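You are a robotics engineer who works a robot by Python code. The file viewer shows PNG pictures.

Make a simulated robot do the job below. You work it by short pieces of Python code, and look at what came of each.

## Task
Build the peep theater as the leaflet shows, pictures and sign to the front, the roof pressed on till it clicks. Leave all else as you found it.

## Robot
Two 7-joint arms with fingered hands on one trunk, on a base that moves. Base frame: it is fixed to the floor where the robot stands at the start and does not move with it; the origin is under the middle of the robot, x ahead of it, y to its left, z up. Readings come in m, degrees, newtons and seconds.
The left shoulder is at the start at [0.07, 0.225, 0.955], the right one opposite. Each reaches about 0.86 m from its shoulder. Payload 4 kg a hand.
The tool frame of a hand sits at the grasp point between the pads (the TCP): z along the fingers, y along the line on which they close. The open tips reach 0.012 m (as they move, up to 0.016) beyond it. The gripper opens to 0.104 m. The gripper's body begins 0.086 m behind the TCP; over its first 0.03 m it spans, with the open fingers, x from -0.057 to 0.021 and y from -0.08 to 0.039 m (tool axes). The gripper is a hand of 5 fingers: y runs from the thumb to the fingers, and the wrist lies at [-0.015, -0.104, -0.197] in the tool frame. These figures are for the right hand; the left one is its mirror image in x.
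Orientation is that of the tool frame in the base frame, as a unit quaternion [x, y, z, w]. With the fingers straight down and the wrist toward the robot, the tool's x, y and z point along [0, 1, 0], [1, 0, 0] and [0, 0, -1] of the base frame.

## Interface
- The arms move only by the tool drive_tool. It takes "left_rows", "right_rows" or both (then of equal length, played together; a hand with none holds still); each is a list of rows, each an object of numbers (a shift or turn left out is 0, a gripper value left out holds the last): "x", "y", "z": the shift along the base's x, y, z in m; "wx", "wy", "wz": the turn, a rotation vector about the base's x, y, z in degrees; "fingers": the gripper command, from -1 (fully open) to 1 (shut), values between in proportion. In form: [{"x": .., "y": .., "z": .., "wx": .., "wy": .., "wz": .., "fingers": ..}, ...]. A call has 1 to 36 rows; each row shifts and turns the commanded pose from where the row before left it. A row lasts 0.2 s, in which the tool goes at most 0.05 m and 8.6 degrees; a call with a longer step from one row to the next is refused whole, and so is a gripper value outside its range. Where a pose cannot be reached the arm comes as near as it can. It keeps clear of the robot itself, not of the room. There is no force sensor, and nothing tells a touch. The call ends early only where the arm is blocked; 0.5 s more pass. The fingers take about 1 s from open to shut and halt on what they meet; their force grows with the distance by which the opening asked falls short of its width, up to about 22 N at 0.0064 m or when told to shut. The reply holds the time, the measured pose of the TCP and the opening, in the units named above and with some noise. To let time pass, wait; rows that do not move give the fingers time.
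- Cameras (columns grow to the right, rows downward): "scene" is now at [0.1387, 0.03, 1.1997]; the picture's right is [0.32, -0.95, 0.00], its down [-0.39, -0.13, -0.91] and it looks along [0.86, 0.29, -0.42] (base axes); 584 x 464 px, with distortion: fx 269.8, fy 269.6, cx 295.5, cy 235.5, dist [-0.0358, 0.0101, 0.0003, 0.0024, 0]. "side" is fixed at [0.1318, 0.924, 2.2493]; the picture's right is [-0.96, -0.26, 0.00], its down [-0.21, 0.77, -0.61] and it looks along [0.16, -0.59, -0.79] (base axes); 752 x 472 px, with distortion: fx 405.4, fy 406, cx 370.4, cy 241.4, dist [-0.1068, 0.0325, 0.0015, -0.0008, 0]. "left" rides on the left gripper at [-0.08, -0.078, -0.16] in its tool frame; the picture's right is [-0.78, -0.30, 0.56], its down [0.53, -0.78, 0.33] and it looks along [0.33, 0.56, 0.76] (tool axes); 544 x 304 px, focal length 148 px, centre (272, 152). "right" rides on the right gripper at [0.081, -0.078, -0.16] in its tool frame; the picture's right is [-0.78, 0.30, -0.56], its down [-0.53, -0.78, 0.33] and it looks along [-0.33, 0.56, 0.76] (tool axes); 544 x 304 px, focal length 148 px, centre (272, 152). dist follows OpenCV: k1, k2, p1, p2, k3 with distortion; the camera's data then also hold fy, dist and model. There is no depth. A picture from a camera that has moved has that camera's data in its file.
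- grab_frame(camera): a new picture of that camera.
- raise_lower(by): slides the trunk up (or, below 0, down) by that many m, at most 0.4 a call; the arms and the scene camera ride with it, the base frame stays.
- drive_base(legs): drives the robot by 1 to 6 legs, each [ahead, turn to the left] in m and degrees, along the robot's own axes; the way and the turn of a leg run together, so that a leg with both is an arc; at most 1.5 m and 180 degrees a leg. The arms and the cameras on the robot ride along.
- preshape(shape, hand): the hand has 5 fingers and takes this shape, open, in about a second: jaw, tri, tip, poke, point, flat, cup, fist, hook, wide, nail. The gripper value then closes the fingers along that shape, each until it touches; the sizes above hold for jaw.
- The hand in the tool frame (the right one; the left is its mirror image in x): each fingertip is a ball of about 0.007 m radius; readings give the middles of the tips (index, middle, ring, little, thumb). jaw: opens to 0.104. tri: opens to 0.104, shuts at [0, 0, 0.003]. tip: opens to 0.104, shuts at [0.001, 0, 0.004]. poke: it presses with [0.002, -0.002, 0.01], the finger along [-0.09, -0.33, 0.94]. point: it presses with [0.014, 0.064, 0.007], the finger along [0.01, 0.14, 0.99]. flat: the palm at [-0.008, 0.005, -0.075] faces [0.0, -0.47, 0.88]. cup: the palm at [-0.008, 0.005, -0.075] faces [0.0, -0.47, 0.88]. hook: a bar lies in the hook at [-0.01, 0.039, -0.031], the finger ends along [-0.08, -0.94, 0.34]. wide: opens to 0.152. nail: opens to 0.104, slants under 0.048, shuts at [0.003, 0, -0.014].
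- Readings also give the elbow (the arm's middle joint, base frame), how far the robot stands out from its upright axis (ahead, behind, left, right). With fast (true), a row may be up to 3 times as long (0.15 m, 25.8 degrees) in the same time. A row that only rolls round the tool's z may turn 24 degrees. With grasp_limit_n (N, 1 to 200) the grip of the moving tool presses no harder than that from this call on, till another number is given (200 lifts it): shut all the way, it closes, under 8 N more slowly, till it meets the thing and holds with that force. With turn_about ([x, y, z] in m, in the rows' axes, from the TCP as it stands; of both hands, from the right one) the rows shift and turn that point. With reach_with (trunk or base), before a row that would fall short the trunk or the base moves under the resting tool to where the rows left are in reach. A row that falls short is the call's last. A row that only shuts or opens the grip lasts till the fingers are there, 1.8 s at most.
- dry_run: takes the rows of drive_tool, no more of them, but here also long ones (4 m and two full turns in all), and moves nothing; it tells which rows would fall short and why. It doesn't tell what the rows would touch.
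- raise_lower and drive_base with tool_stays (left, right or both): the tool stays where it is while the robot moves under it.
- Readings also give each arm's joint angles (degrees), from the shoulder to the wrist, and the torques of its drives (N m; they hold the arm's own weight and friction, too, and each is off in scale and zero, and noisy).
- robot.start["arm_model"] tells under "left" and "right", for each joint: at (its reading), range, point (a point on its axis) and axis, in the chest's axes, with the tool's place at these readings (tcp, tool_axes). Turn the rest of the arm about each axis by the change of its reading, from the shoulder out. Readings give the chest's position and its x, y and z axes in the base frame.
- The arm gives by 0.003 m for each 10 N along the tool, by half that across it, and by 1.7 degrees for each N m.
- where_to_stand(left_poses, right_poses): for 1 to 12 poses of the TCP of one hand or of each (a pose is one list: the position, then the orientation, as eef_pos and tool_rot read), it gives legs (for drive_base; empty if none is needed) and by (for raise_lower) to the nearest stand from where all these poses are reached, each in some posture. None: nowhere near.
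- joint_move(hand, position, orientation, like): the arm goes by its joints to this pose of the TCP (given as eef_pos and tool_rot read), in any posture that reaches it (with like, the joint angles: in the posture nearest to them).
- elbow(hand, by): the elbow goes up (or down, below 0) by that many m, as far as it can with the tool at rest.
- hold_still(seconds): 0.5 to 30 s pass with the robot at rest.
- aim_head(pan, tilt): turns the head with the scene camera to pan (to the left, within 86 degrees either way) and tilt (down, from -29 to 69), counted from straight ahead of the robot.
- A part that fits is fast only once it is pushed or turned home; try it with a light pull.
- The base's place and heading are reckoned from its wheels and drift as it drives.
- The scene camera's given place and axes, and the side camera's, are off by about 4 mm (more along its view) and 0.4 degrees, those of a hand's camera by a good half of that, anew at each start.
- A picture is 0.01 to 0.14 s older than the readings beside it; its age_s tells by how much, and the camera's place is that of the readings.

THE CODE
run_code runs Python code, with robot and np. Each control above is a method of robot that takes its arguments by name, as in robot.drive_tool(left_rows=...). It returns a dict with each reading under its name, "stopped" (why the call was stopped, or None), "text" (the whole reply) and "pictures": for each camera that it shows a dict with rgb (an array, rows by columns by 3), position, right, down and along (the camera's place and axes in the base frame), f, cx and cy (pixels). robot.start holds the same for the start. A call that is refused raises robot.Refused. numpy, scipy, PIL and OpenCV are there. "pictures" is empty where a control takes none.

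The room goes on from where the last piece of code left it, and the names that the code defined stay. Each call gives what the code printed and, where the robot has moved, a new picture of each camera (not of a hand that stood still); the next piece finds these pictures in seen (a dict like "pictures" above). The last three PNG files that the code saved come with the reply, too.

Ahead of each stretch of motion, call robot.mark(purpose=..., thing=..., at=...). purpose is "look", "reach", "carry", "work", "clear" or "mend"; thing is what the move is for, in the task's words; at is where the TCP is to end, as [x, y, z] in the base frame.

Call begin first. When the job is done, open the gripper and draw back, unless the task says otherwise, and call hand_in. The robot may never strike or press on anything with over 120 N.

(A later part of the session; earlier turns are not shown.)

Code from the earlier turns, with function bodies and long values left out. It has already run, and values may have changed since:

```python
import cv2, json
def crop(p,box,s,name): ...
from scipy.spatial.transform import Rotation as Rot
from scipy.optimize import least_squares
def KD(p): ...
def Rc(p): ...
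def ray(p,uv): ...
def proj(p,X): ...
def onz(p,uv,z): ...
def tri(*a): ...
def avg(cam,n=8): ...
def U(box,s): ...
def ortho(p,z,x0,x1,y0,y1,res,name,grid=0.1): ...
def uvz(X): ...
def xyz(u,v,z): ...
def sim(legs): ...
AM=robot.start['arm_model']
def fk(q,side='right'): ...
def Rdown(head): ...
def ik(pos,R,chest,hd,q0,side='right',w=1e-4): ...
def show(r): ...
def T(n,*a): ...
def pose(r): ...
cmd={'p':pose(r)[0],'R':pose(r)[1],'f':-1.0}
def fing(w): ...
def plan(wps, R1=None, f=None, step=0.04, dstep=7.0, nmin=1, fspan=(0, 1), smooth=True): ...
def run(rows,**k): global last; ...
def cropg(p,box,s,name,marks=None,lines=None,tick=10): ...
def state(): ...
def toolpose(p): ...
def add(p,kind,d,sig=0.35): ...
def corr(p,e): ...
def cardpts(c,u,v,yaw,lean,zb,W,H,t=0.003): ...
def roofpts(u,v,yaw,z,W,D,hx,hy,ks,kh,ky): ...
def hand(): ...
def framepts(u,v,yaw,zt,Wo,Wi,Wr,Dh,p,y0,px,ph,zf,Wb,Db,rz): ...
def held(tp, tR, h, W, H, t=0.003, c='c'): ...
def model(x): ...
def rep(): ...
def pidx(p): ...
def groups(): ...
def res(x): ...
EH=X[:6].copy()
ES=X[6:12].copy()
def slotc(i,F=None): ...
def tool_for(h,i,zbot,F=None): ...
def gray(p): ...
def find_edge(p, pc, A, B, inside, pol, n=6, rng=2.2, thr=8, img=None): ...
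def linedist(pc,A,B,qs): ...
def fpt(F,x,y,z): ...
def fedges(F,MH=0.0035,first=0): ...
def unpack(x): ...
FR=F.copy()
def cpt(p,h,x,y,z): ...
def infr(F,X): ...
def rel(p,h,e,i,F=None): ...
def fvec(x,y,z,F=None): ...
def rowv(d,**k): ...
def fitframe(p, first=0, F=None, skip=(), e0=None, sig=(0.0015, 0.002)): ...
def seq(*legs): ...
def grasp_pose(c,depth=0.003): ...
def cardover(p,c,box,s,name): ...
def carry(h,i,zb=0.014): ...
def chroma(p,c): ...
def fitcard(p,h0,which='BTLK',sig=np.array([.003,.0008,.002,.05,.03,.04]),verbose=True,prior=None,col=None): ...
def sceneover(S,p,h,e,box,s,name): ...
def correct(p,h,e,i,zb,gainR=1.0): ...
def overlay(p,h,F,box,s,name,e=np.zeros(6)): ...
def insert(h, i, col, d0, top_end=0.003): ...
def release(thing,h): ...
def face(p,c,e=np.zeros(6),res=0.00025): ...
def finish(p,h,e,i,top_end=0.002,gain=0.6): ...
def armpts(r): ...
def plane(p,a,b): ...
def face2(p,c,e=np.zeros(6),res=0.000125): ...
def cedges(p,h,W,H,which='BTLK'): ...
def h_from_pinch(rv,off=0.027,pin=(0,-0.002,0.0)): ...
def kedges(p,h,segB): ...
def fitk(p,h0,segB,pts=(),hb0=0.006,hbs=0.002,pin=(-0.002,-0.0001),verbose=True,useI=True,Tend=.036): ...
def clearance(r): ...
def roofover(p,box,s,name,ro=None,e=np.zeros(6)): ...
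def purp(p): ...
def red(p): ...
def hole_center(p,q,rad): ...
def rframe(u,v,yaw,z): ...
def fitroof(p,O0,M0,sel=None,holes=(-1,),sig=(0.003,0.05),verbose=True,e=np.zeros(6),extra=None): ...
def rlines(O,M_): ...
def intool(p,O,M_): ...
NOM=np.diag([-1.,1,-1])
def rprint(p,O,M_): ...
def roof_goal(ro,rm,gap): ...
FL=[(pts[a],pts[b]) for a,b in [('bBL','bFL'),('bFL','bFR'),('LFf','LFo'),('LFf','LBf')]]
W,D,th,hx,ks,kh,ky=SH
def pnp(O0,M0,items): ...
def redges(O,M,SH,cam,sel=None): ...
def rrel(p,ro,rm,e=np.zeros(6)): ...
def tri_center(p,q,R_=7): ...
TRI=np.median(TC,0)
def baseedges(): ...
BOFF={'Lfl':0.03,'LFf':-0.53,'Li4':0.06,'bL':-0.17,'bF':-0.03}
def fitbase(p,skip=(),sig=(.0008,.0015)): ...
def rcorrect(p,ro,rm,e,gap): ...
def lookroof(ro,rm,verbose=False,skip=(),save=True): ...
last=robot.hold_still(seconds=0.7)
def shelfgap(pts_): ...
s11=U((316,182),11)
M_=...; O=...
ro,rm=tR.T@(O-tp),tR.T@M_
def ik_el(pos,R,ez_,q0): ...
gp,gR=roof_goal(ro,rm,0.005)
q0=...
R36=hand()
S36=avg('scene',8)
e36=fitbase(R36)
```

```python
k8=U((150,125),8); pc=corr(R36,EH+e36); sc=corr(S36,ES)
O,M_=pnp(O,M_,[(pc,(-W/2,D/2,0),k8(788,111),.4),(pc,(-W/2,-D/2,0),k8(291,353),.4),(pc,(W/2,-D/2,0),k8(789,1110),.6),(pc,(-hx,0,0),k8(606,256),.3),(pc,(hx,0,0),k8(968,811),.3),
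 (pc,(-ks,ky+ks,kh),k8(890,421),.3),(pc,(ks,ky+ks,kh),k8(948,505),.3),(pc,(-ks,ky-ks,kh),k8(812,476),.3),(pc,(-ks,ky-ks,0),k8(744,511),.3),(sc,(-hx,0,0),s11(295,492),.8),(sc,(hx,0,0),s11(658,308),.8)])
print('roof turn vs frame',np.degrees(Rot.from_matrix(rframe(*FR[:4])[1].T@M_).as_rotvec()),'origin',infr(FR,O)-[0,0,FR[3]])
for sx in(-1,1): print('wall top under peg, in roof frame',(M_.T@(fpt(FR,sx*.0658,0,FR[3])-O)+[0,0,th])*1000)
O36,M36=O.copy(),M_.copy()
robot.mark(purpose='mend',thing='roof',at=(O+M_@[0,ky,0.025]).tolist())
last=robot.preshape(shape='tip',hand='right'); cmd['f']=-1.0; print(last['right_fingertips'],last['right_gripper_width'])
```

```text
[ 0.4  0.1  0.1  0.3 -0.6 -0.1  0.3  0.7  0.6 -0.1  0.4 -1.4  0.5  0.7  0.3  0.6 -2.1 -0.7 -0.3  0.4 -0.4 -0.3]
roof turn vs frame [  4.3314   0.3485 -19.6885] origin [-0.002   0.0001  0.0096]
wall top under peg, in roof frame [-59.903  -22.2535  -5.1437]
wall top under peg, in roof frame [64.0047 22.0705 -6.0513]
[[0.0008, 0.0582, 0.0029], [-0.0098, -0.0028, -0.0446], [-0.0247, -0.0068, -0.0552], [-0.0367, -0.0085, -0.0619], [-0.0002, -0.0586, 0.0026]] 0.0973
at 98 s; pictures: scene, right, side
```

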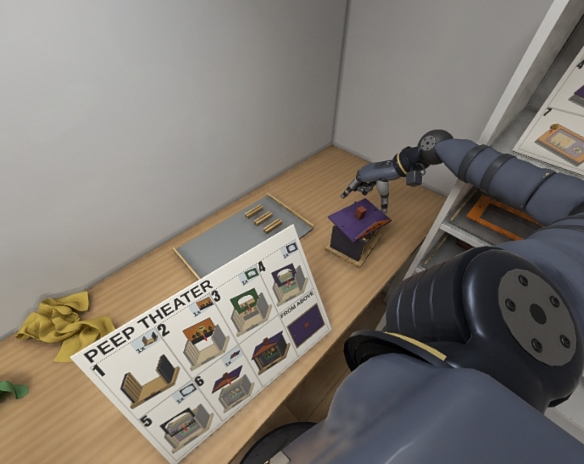

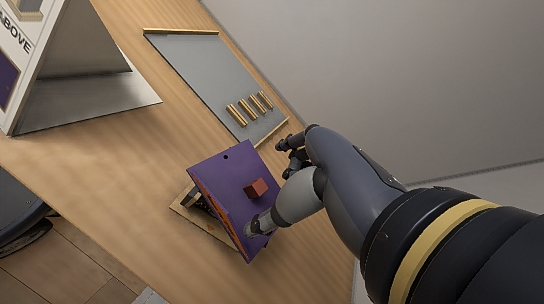

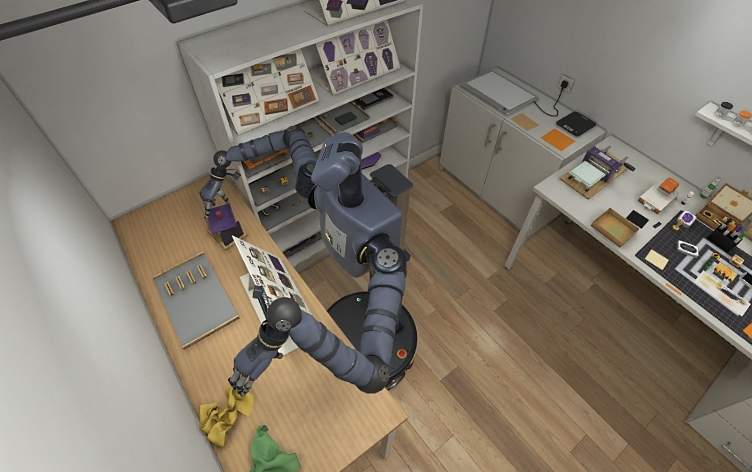

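```python
Rg=M36@NOM.T; g=O36+M36@[0,ky,0.0245]-xyz(-0.0025,0.0003,-0.001)+Rg@[-0.0004,0,0]
rows=seq(lambda:plan([g+M36@[0,0,0.026]],Rg,f=fing(0.036),dstep=7.5),lambda:plan([g],nmin=3))
print(len(rows),robot.dry_run(right_rows=rows)['text'][:60])
r=run(rows); print('shelf',shelfgap(armpts(last)))
R37=hand()
O,M_=fitroof(R37,O36,M36,sel=('back','left','front','right','kf','kl','kb'),holes=(),sig=(.002,.005))
ro,rm=rprint(R37,O,M_)
for t in R37['tips'][[0,4]]: print('tip in roof frame',(rm.T@(t-ro)-[0,ky,0])*1000)
L,mk=rlines(O,M_); cropg(corr(R37,EH),(160,110,320,275),7,'a.png',lines=L,marks=mk)
```

```text
8 every row is in reach
right fingertips at the last pose, as 
stopped None t 102.1
R pos [1.0878, -0.0267, 0.9202] uvz [0.8736 0.6487 0.9202] rot [0.422, 0.906, 0.036, 0.007] w 0.0327
q [100.2, 112.6, -118.3, 104.2, 77.0, -31.9, 7.6] elbow uvz [0.8111 0.2388 1.202 ] chest [0.3937, 0.0578, 1.2331] base [0.3929, 0.0562, 50.6]
cmd uvz [0.8765 0.6485 0.9222] err mm [-2.8  0.1 -2. ] deg [-0.12  0.04 -0.13]
tips [[0.0006, 0.0253, 0.0038], [-0.0099, -0.0042, -0.0469], [-0.0247, -0.0068, -0.0552], [-0.0359, -0.0081, -0.0625], [-0.0006, -0.0263, 0.0023]]
shelf 0.0961014645706741
tool uvz [0.8741 0.6477 0.9208] cmd err [-2.4 -0.8 -1.4] [-0.23  0.08  0.04]
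back [-0.  -0.1 -0.   0.1  0.1  0.1 -0.  -0. ]
left [ 0.2  0.4  0.2  0.1 -0.2 -0.2 -0.3  0.1 -0.  -0.  -0.1]
right [-0.1 -0.  -0.  -0.  -0.1  0.1  0.1]
front [-0.4 -0.1 -0.   0.2  0.2  0.1  0.1 -0.1 -0.1 -0.1  0.  -0.1  0.1  0.2  0.1  0.1]
kb [-0.2 -0.2 -0.1]
kf [-0. -0. -0.]
kl [ 0.2 -0.2 -0.2]
holes [] x [ 0.0003 -0.0021  0.0024 -0.0077 -0.0018  0.0013] sd [0.0001 0.0001 0.0002 0.0035 0.0029 0.0015]
knob top in tool [ 0.0005 -0.0008 -0.0123] roof turn in hand deg (roof axes) [-0.23  0.02  0.03]
tip in roof frame [-0.1147 26.1152 18.0927]
tip in roof frame [  1.0598 -25.491   19.3883]
at 102 s; pictures: scene, right, side, a.png
```

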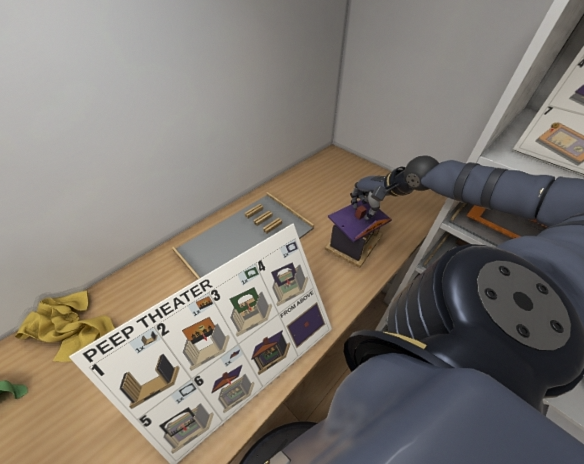

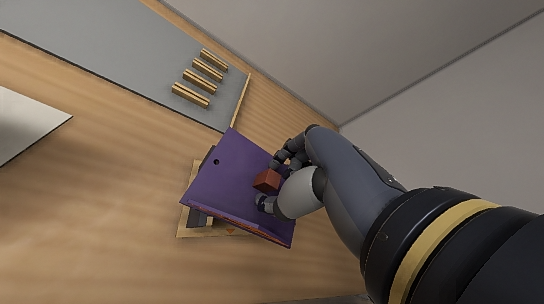

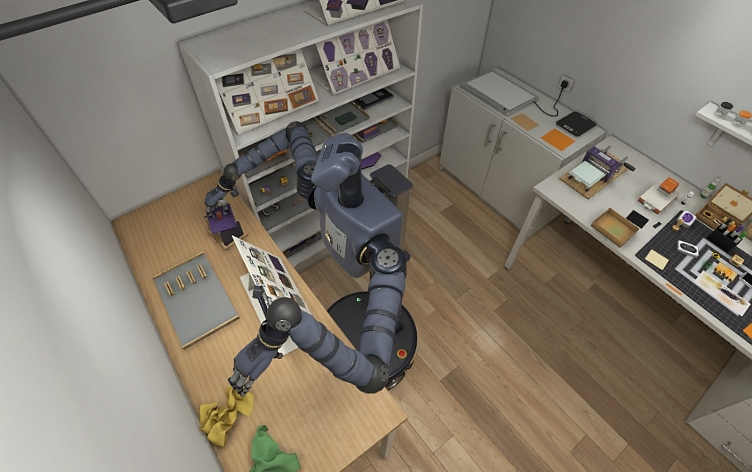

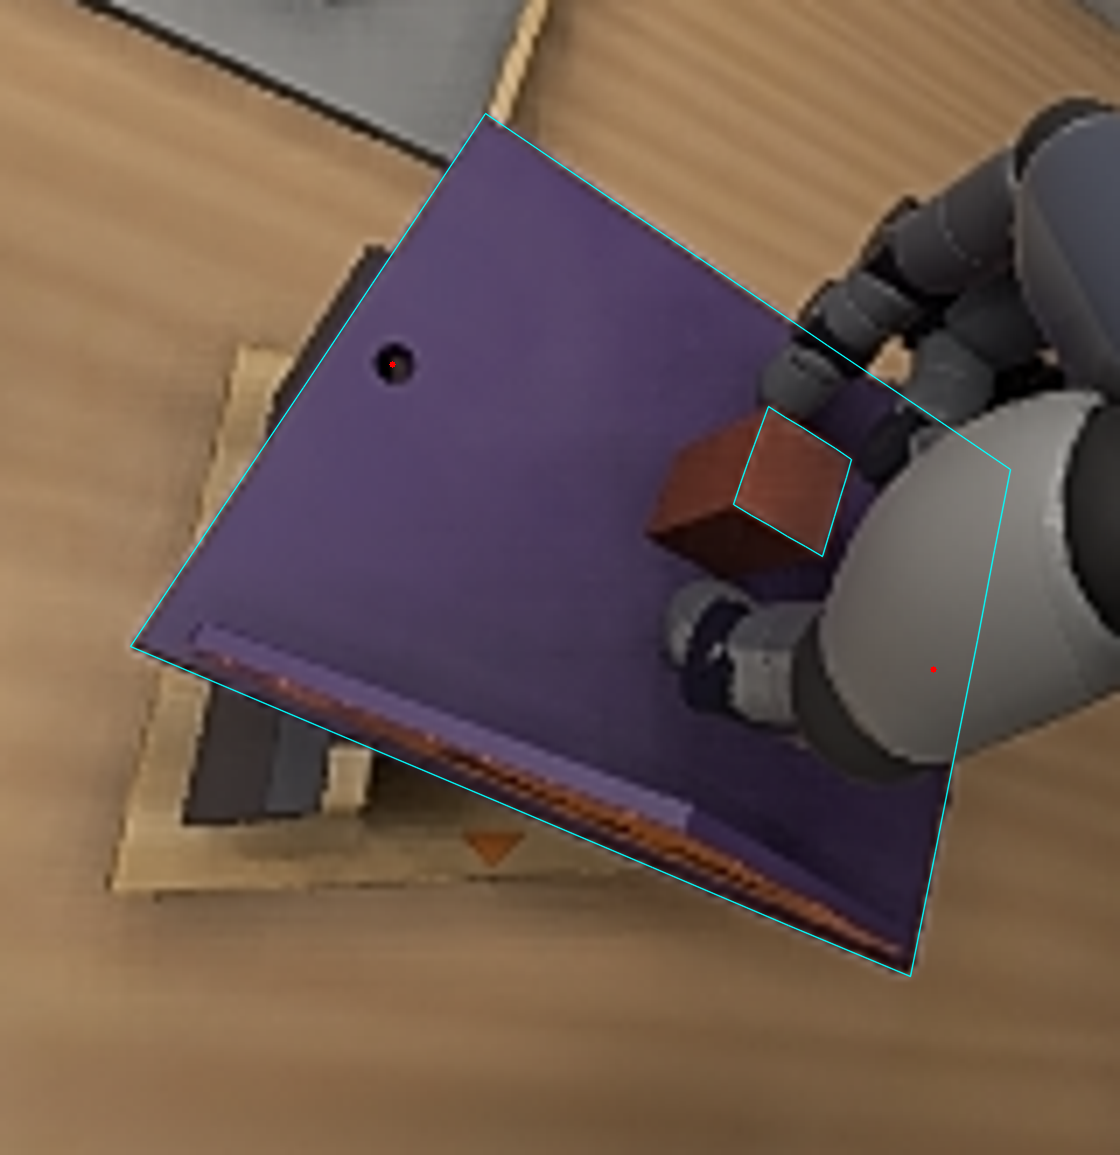

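```python
r=run([dict(fingers=1.0)],grasp_limit_n=8)
robot.mark(purpose='carry',thing='roof',at=roof_goal(ro,rm,0)[0].tolist())
R38,ro,rm,e38,d38=lookroof(ro,rm,save=False)
if abs(np.degrees(Rot.from_matrix(NOM.T@rm).as_rotvec())).max()<6:
    p,R=rcorrect(R38,ro,rm,e38*0.5,0.013)
    rows=seq([rowv([0,0,.003]),rowv([0,0,.003])],lambda:plan([p],R,nmin=4,dstep=5.5))
    r=run(rows); print('shelf',shelfgap(armpts(last)))
    R39,ro,rm,e39,d39=lookroof(ro,rm,True)
```

```text
stopped None t 103.6
R pos [1.0877, -0.027, 0.9204] uvz [0.8737 0.6484 0.9204] rot [0.422, 0.906, 0.035, 0.008] w 0.0144
q [100.2, 112.7, -118.3, 104.3, 77.0, -31.9, 7.6] elbow uvz [0.8118 0.2381 1.2024] chest [0.3936, 0.0578, 1.2331] base [0.3929, 0.0562, 50.6]
cmd uvz [0.8765 0.6485 0.9222] err mm [-2.7 -0.2 -1.8] deg [-0.27 -0.01 -0.13]
tips [[0.0005, 0.013, 0.0045], [-0.0091, -0.003, -0.0522], [-0.025, -0.0067, -0.0615], [-0.0363, -0.0085, -0.0662], [0.0001, -0.017, 0.0035]]
tool uvz [0.8742 0.6473 0.9208] cmd err [-2.3 -1.2 -1.3] [-0.23  0.04  0.03]
knob top in tool [ 0.0006 -0.0022 -0.0124] roof turn in hand deg (roof axes) [0.16 0.43 0.82]
base fit e [-0.74 -0.38  2.02 -0.18  0.59 -2.41] n [4, 3, 2, 5, 12] rms 3.2
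holeL [ 0.6 19.3  7.7]  holeR [ -6.5 -23.2   4.4]  back [13.3 -4.8  9.7]  front [-19.1   0.9   2.4]  
shift mm [0.3 5.3 5.6] turn [-4.12  1.64 18.87]
stopped None t 105.5
R pos [1.0904, -0.0234, 0.9273] uvz [0.8737 0.6529 0.9273] rot [0.268, 0.963, 0.001, 0.002] w 0.0144
q [103.1, 108.8, -117.2, 95.9, 101.4, -41.5, -28.8] elbow uvz [0.816  0.2605 1.2003] chest [0.3935, 0.0577, 1.2313] base [0.3929, 0.0562, 50.6]
cmd uvz [0.8767 0.6538 0.9278] err mm [-3.1 -0.9 -0.5] deg [ 0.21  0.04 -0.17]
tips [[0.0005, 0.013, 0.0045], [-0.0079, -0.0015, -0.0587], [-0.0249, -0.0034, -0.0655], [-0.0371, -0.0058, -0.0709], [0.0001, -0.017, 0.0035]]
shelf 0.0721685560983634
tool uvz [0.8739 0.6533 0.9257] cmd err [-2.9 -0.5 -2.1] [ 0.23 -0.04 -0.1 ]
back [ 0.1  0.1 -0.1 -0.1 -0.4 -0.2 -0.1  0. ]
left [ 0.3  0.2  0.2  0.1  0.1  0.1  0.1 -0.  -0.1 -0.1 -0.1 -0.1]
right [ 0.   0.  -0.1  0.1 -0.  -0.  -0.2]
front [-0.3 -0.  -0.1  0.1  0.   0.1  0.1 -0.1  0.   0.1  0.3  0.1  0.2  0.   0.1 -0.1]
kf [-0.1  0.1 -0.4]
kl [-0.2 -0.  -0.3]
holes [] x [ 0.     -0.      0.      0.0004  0.0004  0.0003] sd [0.0001 0.0001 0.0002 0.0047 0.0036 0.0015]
knob top in tool [ 0.0004 -0.0022 -0.0123] roof turn in hand deg (roof axes) [0.15 0.69 0.91]
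base fit e [-0.31  0.04  0.39  0.2  -0.02 -0.62] n [0, 3, 0, 5, 12] rms 3.67
holeL [-0.7  0.3 13. ]  holeR [-0.7  0.3 11.9]  back [-0.7  0.3 12.8]  front [-0.7  0.3 12.1]
at 105 s; pictures: scene, right, side, a.png
```

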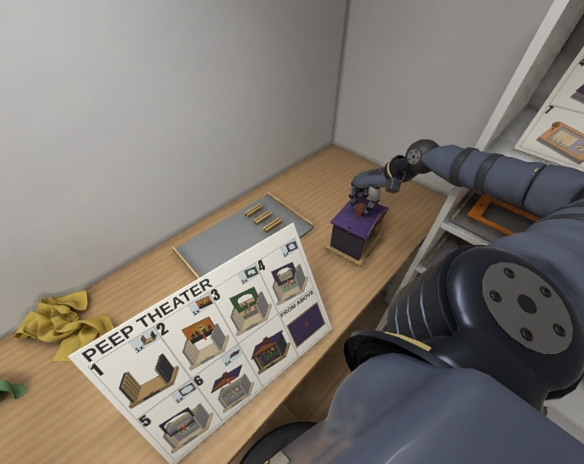

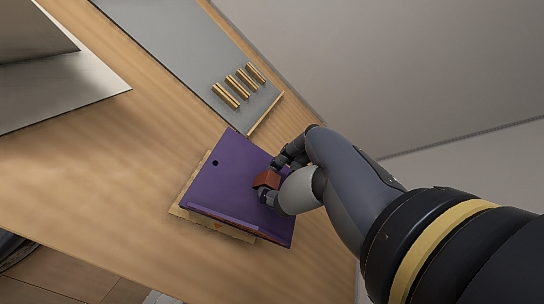

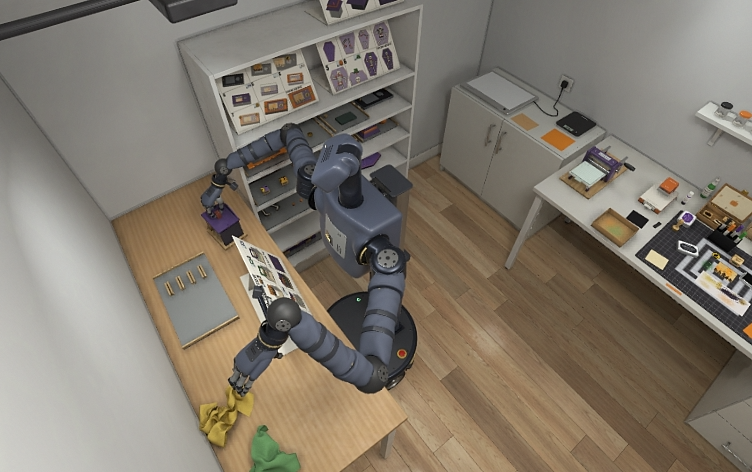

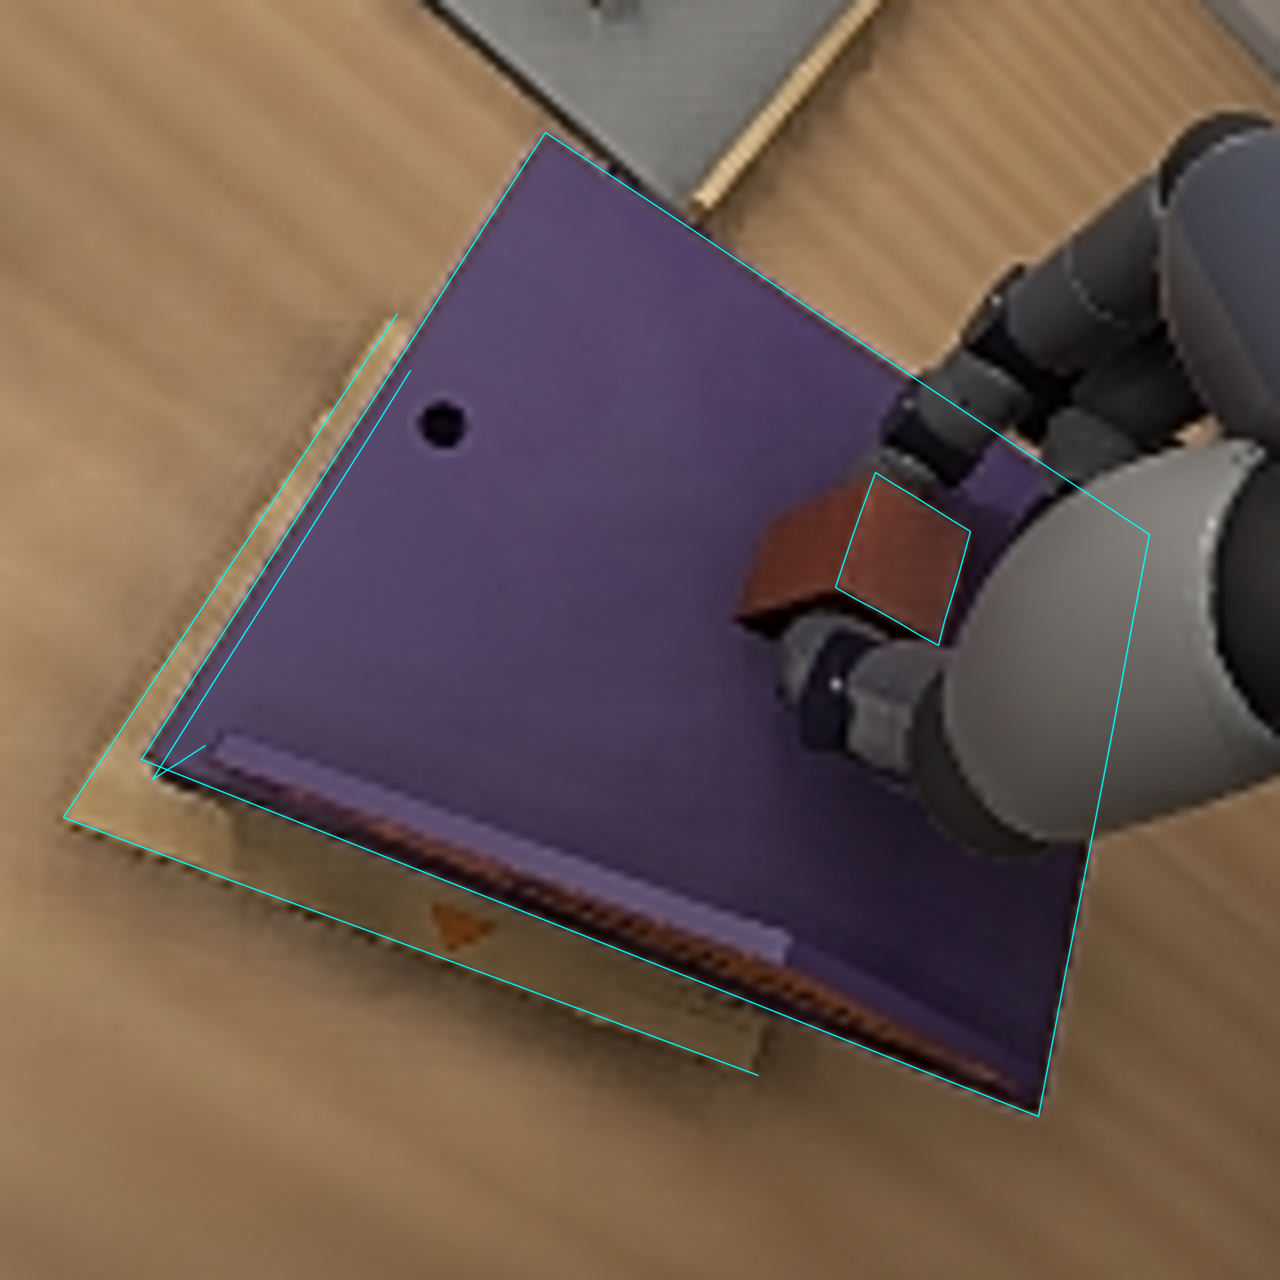

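```python
def tri_center(p,q,R_=6):
    a=p['rgb'].astype(float); g=(a[...,0]-a[...,1])/(a[...,0]+5)
    for it in range(2):
        x0,y0=int(round(q[0])),int(round(q[1])); sub=g[y0-R_:y0+R_+1,x0-R_:x0+R_+1]; Y,X_=np.mgrid[y0-R_:y0+R_+1,x0-R_:x0+R_+1]
        A=a[y0-R_:y0+R_+1,x0-R_:x0+R_+1]; ok=(A[...,0]>70)&(A[...,2]<0.7*A[...,0])
        bg=np.median(sub[ok]); pk=g[y0-1:y0+2,x0-1:x0+2].max(); w=np.clip((sub-bg)/(pk-bg)-0.25,0,0.6)*ok
        n,lab=cv2.connectedComponents((w>0).astype(np.uint8)); w=w*(lab==lab[R_,R_])
        q=np.array([(w*X_).sum(),(w*Y).sum()])/w.sum()
    return q
e39=fitbase(R39,skip=('Lfl','Li4')); pc=corr(R39,EH+e39)
print([(nm,(linedist(pc,A,B,qs)-BOFF[nm]).round(1)) for nm,A,B,I,pol,n in baseedges() for qs in [find_edge(R39,pc,A,B,I,pol,n,thr=3)] if qs],tri_center(R39,proj(pc,fpt(FR,*TRI))[0])-proj(pc,fpt(FR,*TRI))[0])
d39=rrel(R39,ro,rm,e39)
tp,tR=toolpose(corr(R39,e39)); O,M_=tp+tR@ro,tR@rm
cropg(pc,(200,145,236,181),22,'b.png',marks=[fpt(FR,-0.0658,0,FR[3]+0.005),O+M_@[-hx,0,0]])
```

```text
base fit e [ 0.43 -0.34 -0.32 -0.26 -0.17  0.22] n [3, 5, 12] rms 0.6
[('LFf', array([0. , 0.1, 0.1])), ('bL', array([ 0.2, -0. ,  0.2,  0.1,  0.2])), ('bF', array([-0.1,  0. , -0.3, -0.1,  0.4, -0.4, -0.4, -0.1, -0.3, -0.1,  0. ,  0.3]))] [-0.1083  0.0234]
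holeL [-0.6  0.5 14.1]  holeR [-0.6  0.5 13.1]  back [-0.6  0.5 13.9]  front [-0.5  0.5 13.2]
at 105 s; pictures: b.png
```

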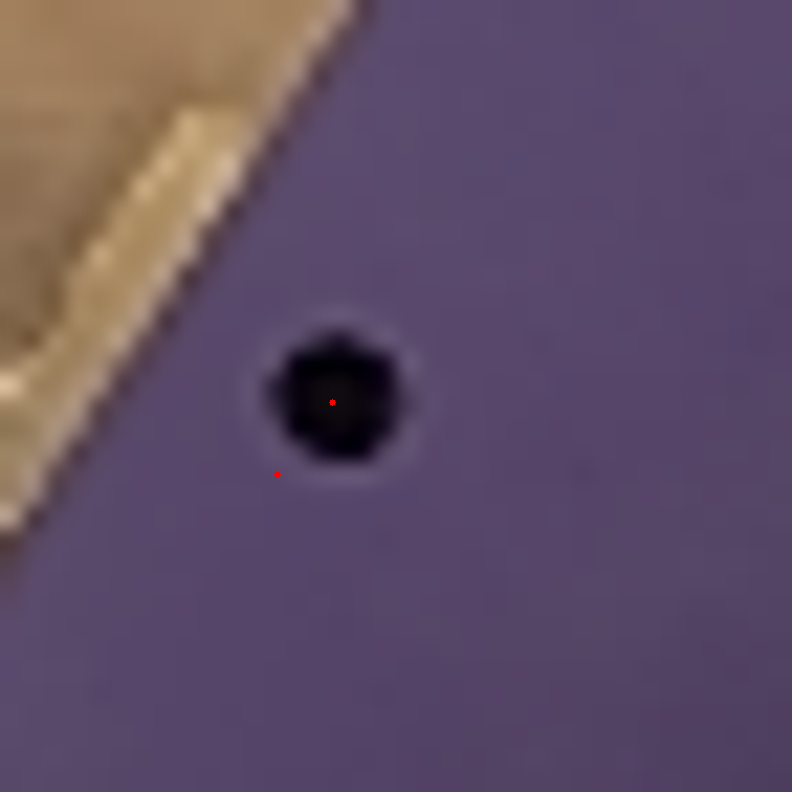

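```python
r=run([rowv(fvec(.0003,-.0007,-.002)),rowv([0,0,-.002]),rowv([0,0,-.002]),rowv([0,0,-.0015]),rowv([0,0,-.0015])]); print(last['right_joint torques'])
R40,ro,rm,e40,d40=lookroof(ro,rm,skip=('Lfl','Li4','LFf'))
pc=corr(R40,EH+e40); tp,tR=toolpose(corr(R40,e40)); O,M_=tp+tR@ro,tR@rm
cropg(pc,(200,145,236,181),22,'b.png',marks=[fpt(FR,-0.0658,0,FR[3]+0.005),O+M_@[-hx,0,0]]); cropg(avg('scene',8),(316,182,406,272),10,'c.png')
```

```text
stopped None t 106.7
R pos [1.0917, -0.0243, 0.9181] uvz [0.8752 0.653  0.9181] rot [0.269, 0.963, 0.001, 0.002] w 0.0144
q [103.0, 108.2, -118.8, 95.2, 102.2, -39.8, -29.7] elbow uvz [0.8153 0.2642 1.2015] chest [0.3935, 0.0578, 1.2313] base [0.3929, 0.0562, 50.6]
cmd uvz [0.8771 0.6532 0.9188] err mm [-1.9 -0.2 -0.7] deg [ 0.21  0.04 -0.28]
tips [[0.0005, 0.013, 0.0045], [-0.0079, -0.0015, -0.0587], [-0.0249, -0.0034, -0.0655], [-0.0371, -0.0058, -0.0709], [0.0001, -0.017, 0.0035]]
[2.42, -4.59, 7.91, 0.23, 0.39, 0.72, 0.0]
tool uvz [0.8765 0.654  0.918 ] cmd err [-0.6  0.9 -0.8] [ 0.3  -0.1  -0.23]
knob top in tool [ 0.0004 -0.0021 -0.0121] roof turn in hand deg (roof axes) [-0.02  0.52  0.88]
base fit e [-1.13 -0.51 -0.94 -0.35  1.11 -0.11] n [5, 12] rms 0.6
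holeL [0.5 0.4 5.6]  holeR [0.4 0.1 4.9]  back [0.6 0.2 5.5]  front [0.3 0.2 5. ]
at 107 s; pictures: scene, right, side, a.png, b.png, c.png
```

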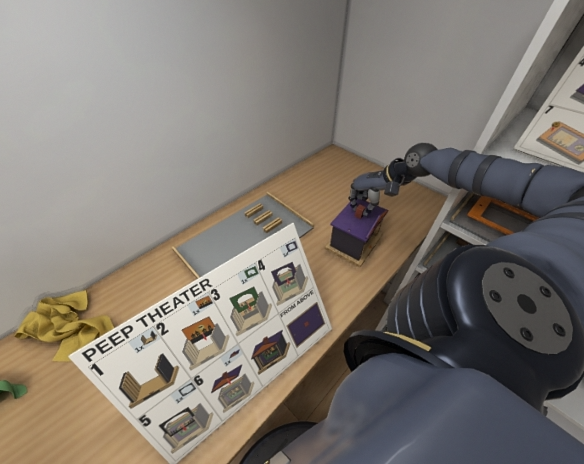

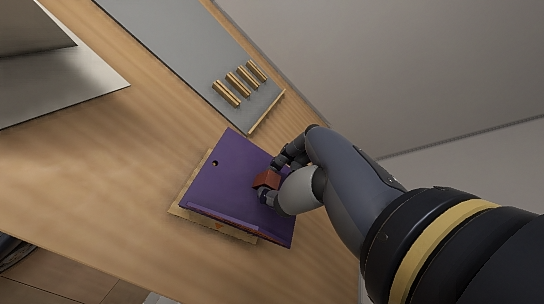

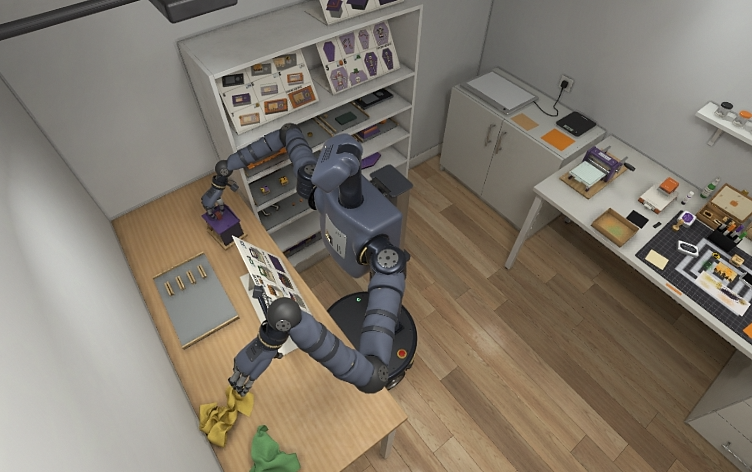

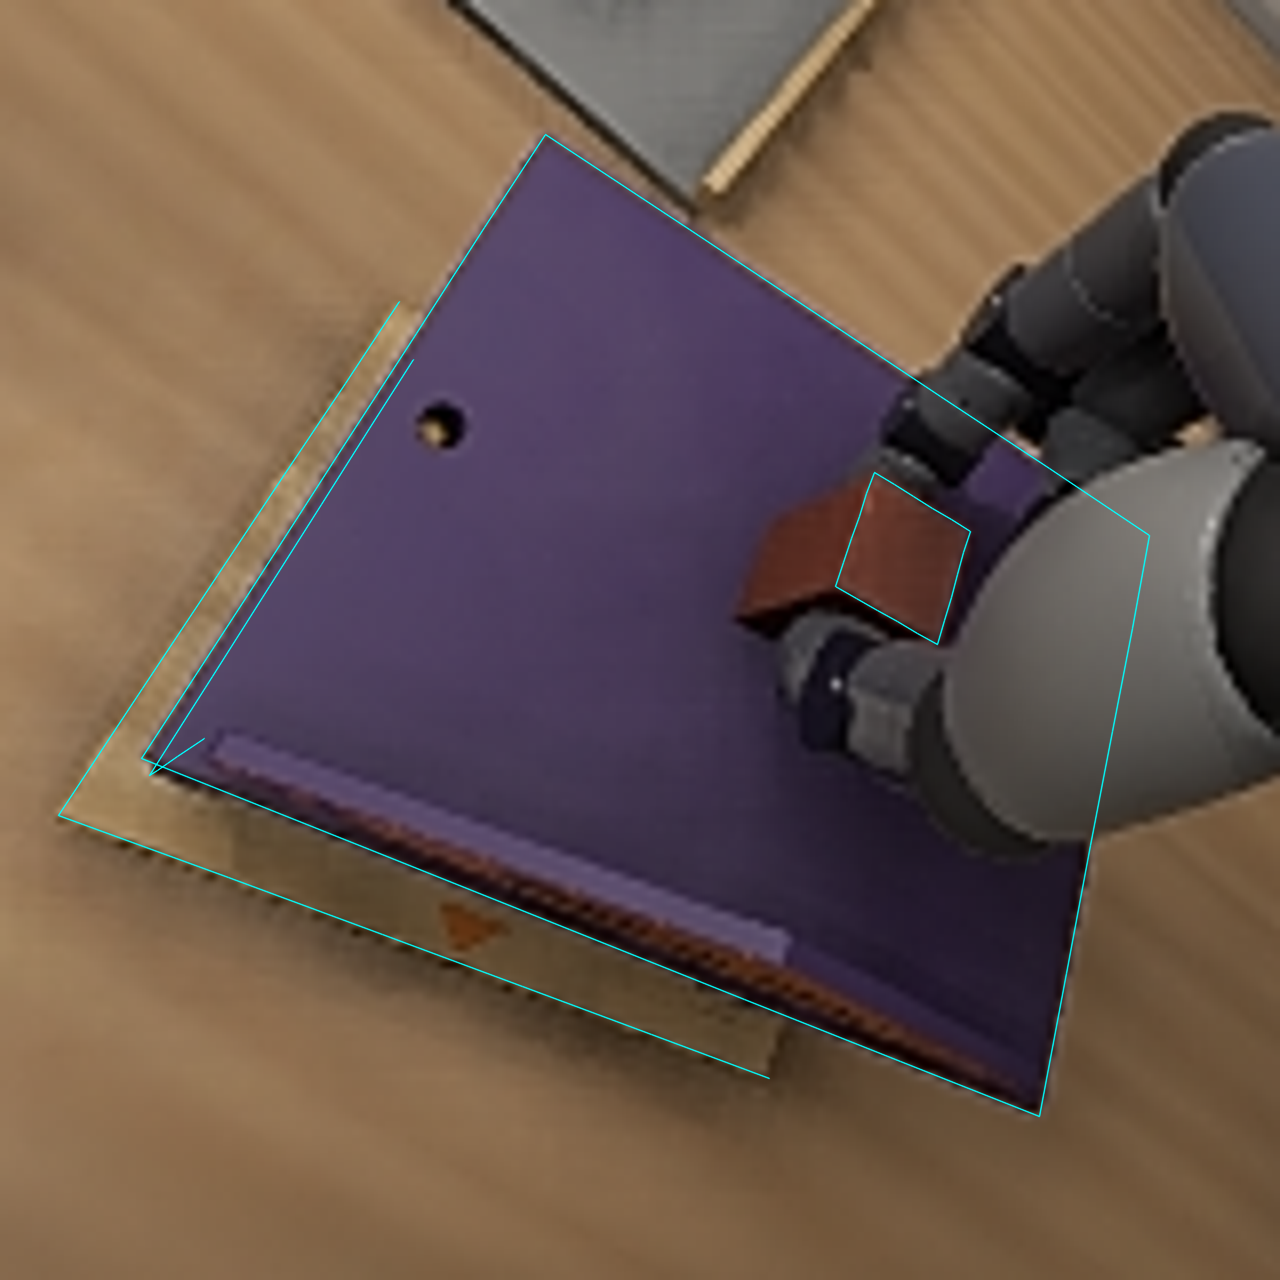

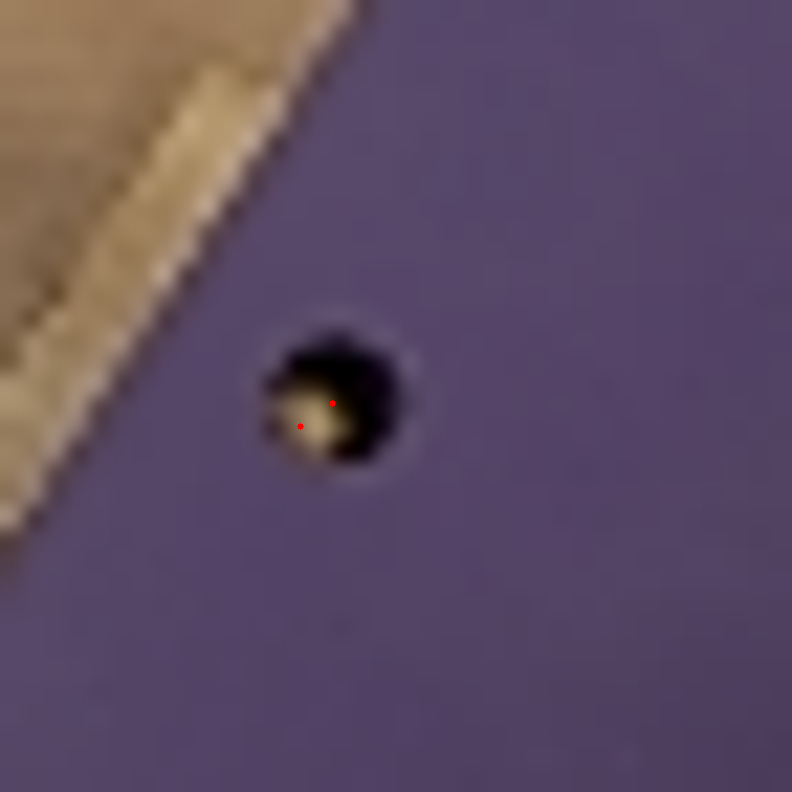

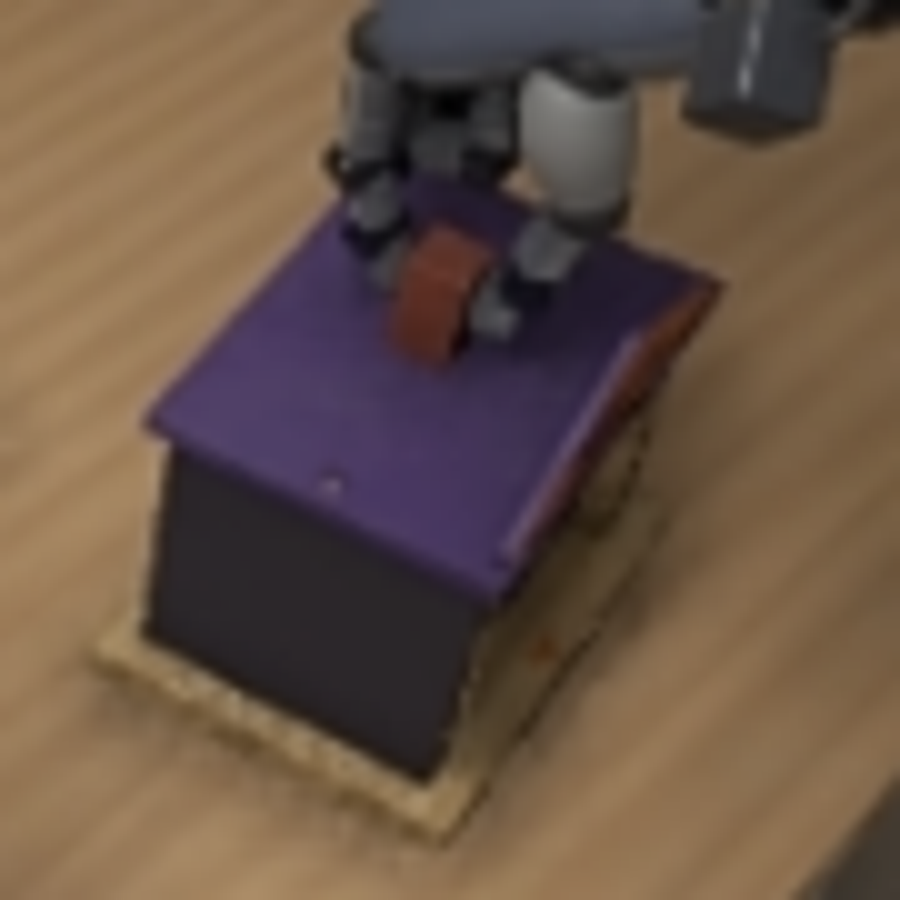

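```python
robot.mark(purpose='work',thing='roof',at=(cmd['p']+[0,0,-0.006]).tolist())
r=run([rowv(fvec(-.0003,-.0002,-.0015)),rowv([0,0,-.0015]),rowv([0,0,-.0015]),rowv([0,0,-.001])]); print(last['right_joint torques'])
def lk():
    global ro,rm
    p,ro,rm,e,d=lookroof(ro,rm,skip=('Lfl','Li4','LFf'))
    pc=corr(p,EH+e); tp,tR=toolpose(corr(p,e)); O,M_=tp+tR@ro,tR@rm; q=proj(pc,O+M_@[-hx,0,0])[0].round().astype(int)
    cropg(pc,(q[0]-16,q[1]-16,q[0]+16,q[1]+16),20,'b.png'); S=avg('scene',8); cropg(S,(316,182,406,272),10,'c.png'); return p,e,d,S
R41,e41,d41,S41=lk()
```

```text
stopped None t 107.8
R pos [1.0892, -0.0234, 0.9153] uvz [0.8727 0.6521 0.9153] rot [0.269, 0.963, 0.003, 0.004] w 0.0137
q [102.8, 108.1, -119.5, 95.2, 102.3, -38.7, -29.8] elbow uvz [0.8184 0.2651 1.2029] chest [0.3928, 0.0578, 1.2319] base [0.3929, 0.0562, 50.6]
cmd uvz [0.8769 0.6529 0.9133] err mm [-4.2 -0.8  2. ] deg [ 0.37 -0.24 -0.28]
tips [[0.0005, 0.013, 0.0045], [-0.0079, -0.0015, -0.0587], [-0.0249, -0.0034, -0.0655], [-0.0371, -0.0058, -0.0709], [0.0001, -0.017, 0.0035]]
[0.27, -3.64, 5.5, 0.67, 0.31, 0.18, 0.08]
tool uvz [0.8737 0.6543 0.9138] cmd err [-3.1  1.3  0.5] [ 0.25 -0.2  -0.21]
knob top in tool [ 0.0005 -0.0024 -0.0128] roof turn in hand deg (roof axes) [-0.22  0.08  0.94]
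base fit e [ 0.09  0.35 -0.83  0.43  0.16  0.31] n [5, 12] rms 0.41
holeL [-0.3  0.1  1.8]  holeR [-0.3 -0.1  2.5]  back [-0.2 -0.   2.3]  front [-0.4 -0.   2.1]
at 108 s; pictures: scene, right, side, a.png, b.png, c.png
```

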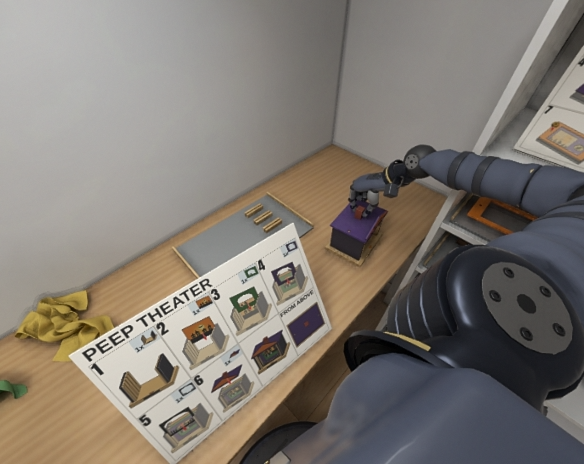

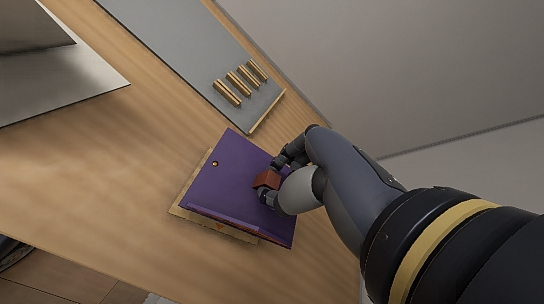

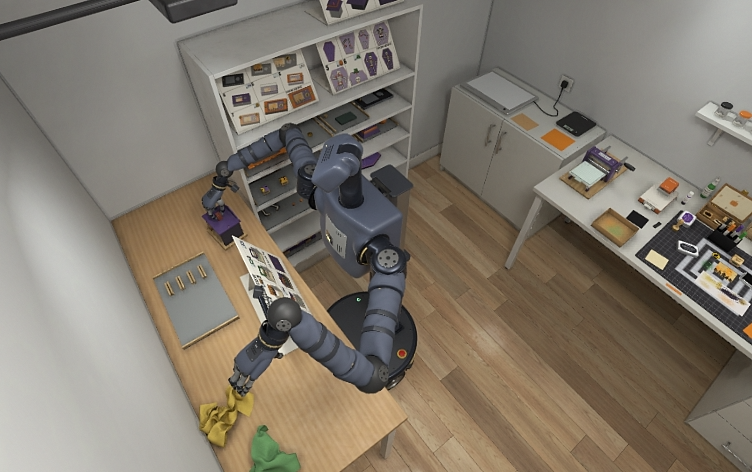

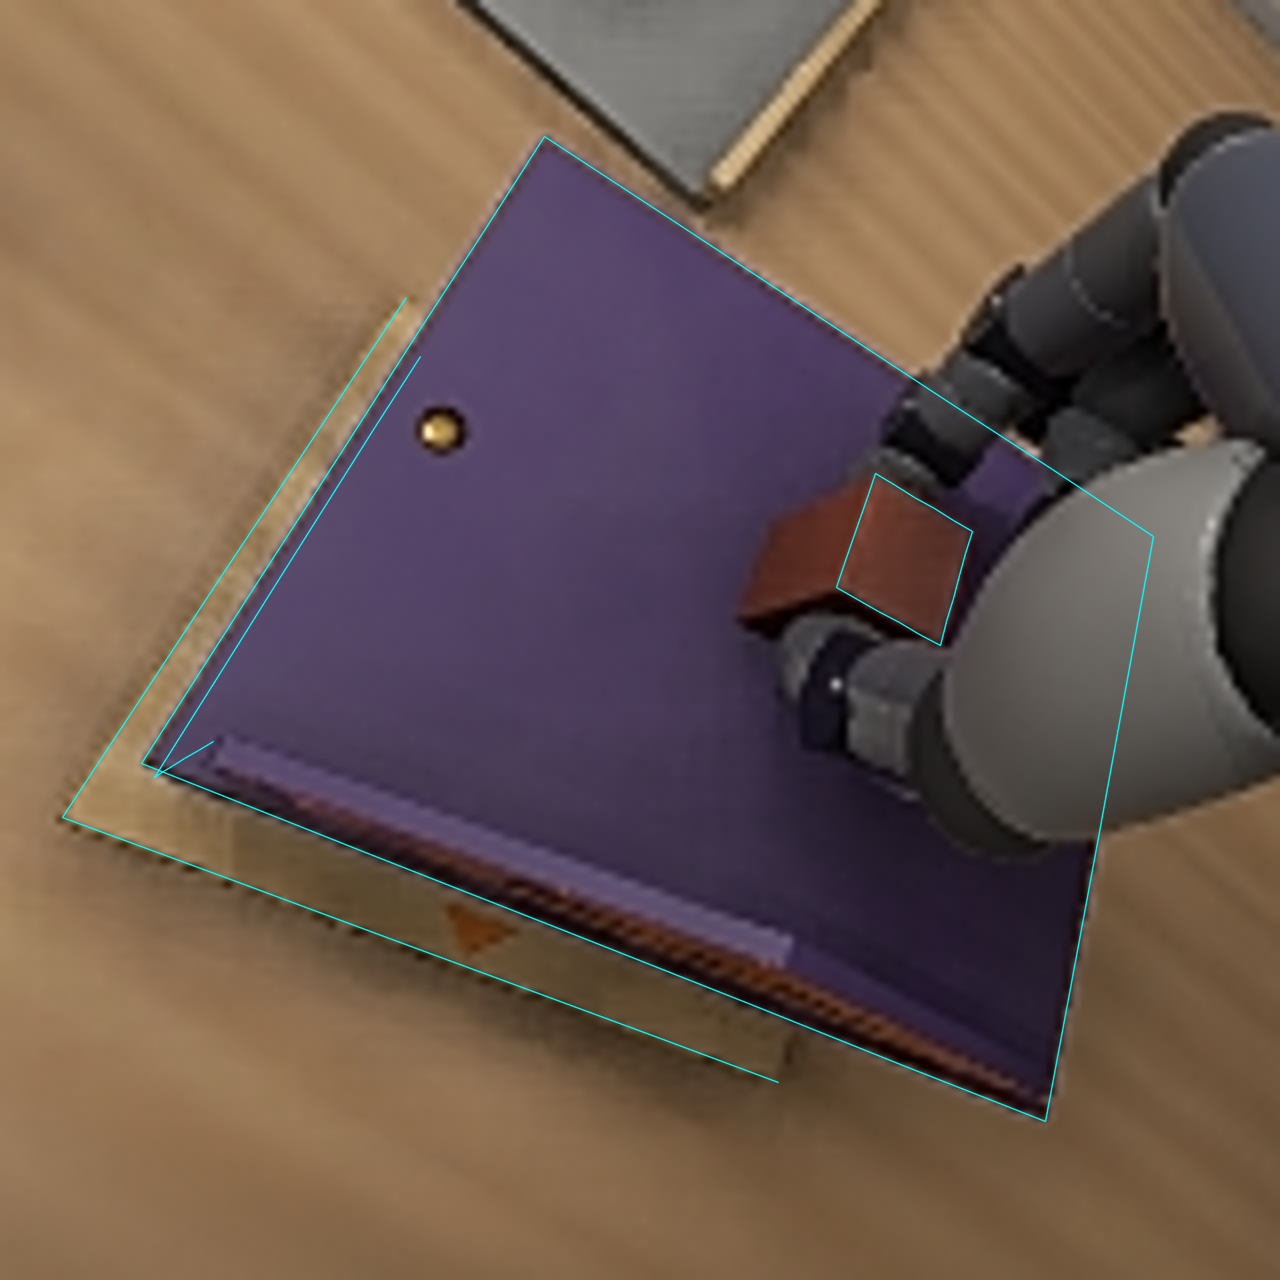

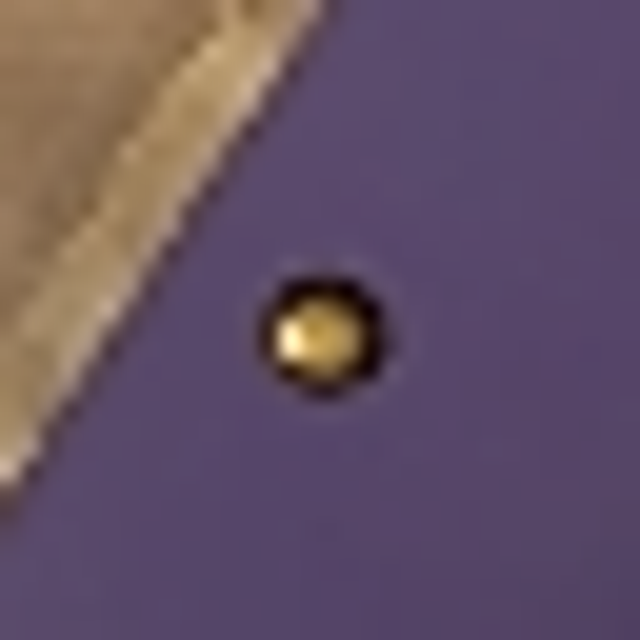

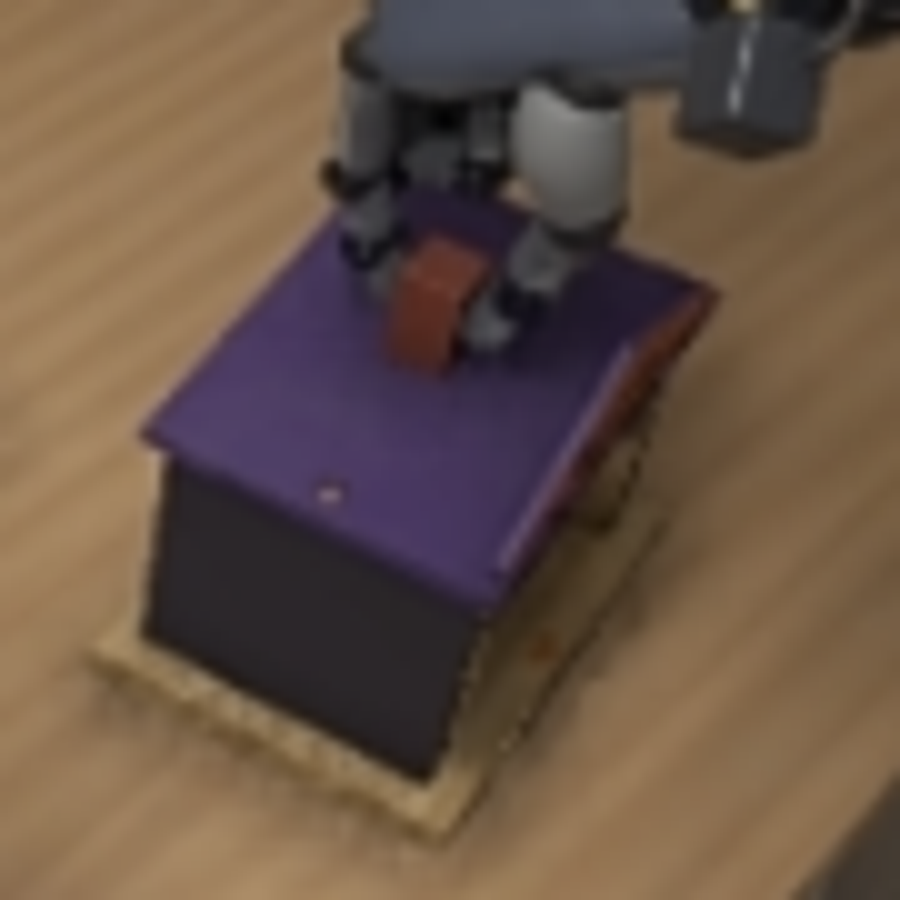

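```python
T0=np.array([2.42,-4.59,7.91,0.23,0.39,0.72,0.0])
def force(r):
    q=np.array(r['right_joint angles']); A=np.array(r['chest axes']).T; p0=fk(q)[0]
    J=np.stack([(fk(q+np.eye(7)[i]*0.01)[0]-p0)/np.radians(0.01) for i in range(7)],1)
    return uvz(A@np.linalg.lstsq(J.T,np.array(r['right_joint torques'])-T0,rcond=None)[0]).round(1)
print('force before',force(last))
r=run([dict(z=0.0,fingers=1.0),rowv([0,0,-.001]),rowv([0,0,-.0013]),rowv([0,0,-.0013]),rowv([0,0,-.0014])],grasp_limit_n=18); print(last['right_joint torques'],'force',force(last))
R42,e42,d42,S42=lk()
```

```text
force before [-1.6 -2.3 -4.1]
stopped None t 108.9
R pos [1.0919, -0.0238, 0.9133] uvz [0.8751 0.6535 0.9133] rot [0.269, 0.963, 0.003, 0.004] w 0.0135
q [102.8, 107.8, -119.9, 94.8, 102.8, -38.3, -30.3] elbow uvz [0.8195 0.2643 1.2072] chest [0.3916, 0.0572, 1.2316] base [0.3929, 0.0562, 50.6]
cmd uvz [0.8769 0.6529 0.9083] err mm [-1.8  0.6  5. ] deg [ 0.37 -0.24 -0.28]
tips [[0.0003, 0.0114, 0.0037], [-0.0087, -0.0017, -0.0585], [-0.0249, -0.0034, -0.0655], [-0.0371, -0.0058, -0.0709], [-0.0005, -0.0159, 0.0031]]
[-0.69, -4.74, 2.77, 0.19, 0.27, 0.09, -0.08] force [ -0.8   3.4 -14.3]
tool uvz [0.8744 0.6528 0.9127] cmd err [-2.4 -0.1  4.4] [ 0.38 -0.41 -0.18]
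knob top in tool [ 0.0003 -0.002  -0.0137] roof turn in hand deg (roof axes) [-0.56  0.25  0.93]
base fit e [-0.02 -0.64 -0.53 -0.31  0.18 -0.08] n [5, 12] rms 0.38
holeL [-0.3 -0.2  1.8]  holeR [-0.3 -0.3  2.3]  back [-0.2 -0.2  2.1]  front [-0.3 -0.2  2.1]
at 109 s; pictures: scene, side, a.png, b.png, c.png
```

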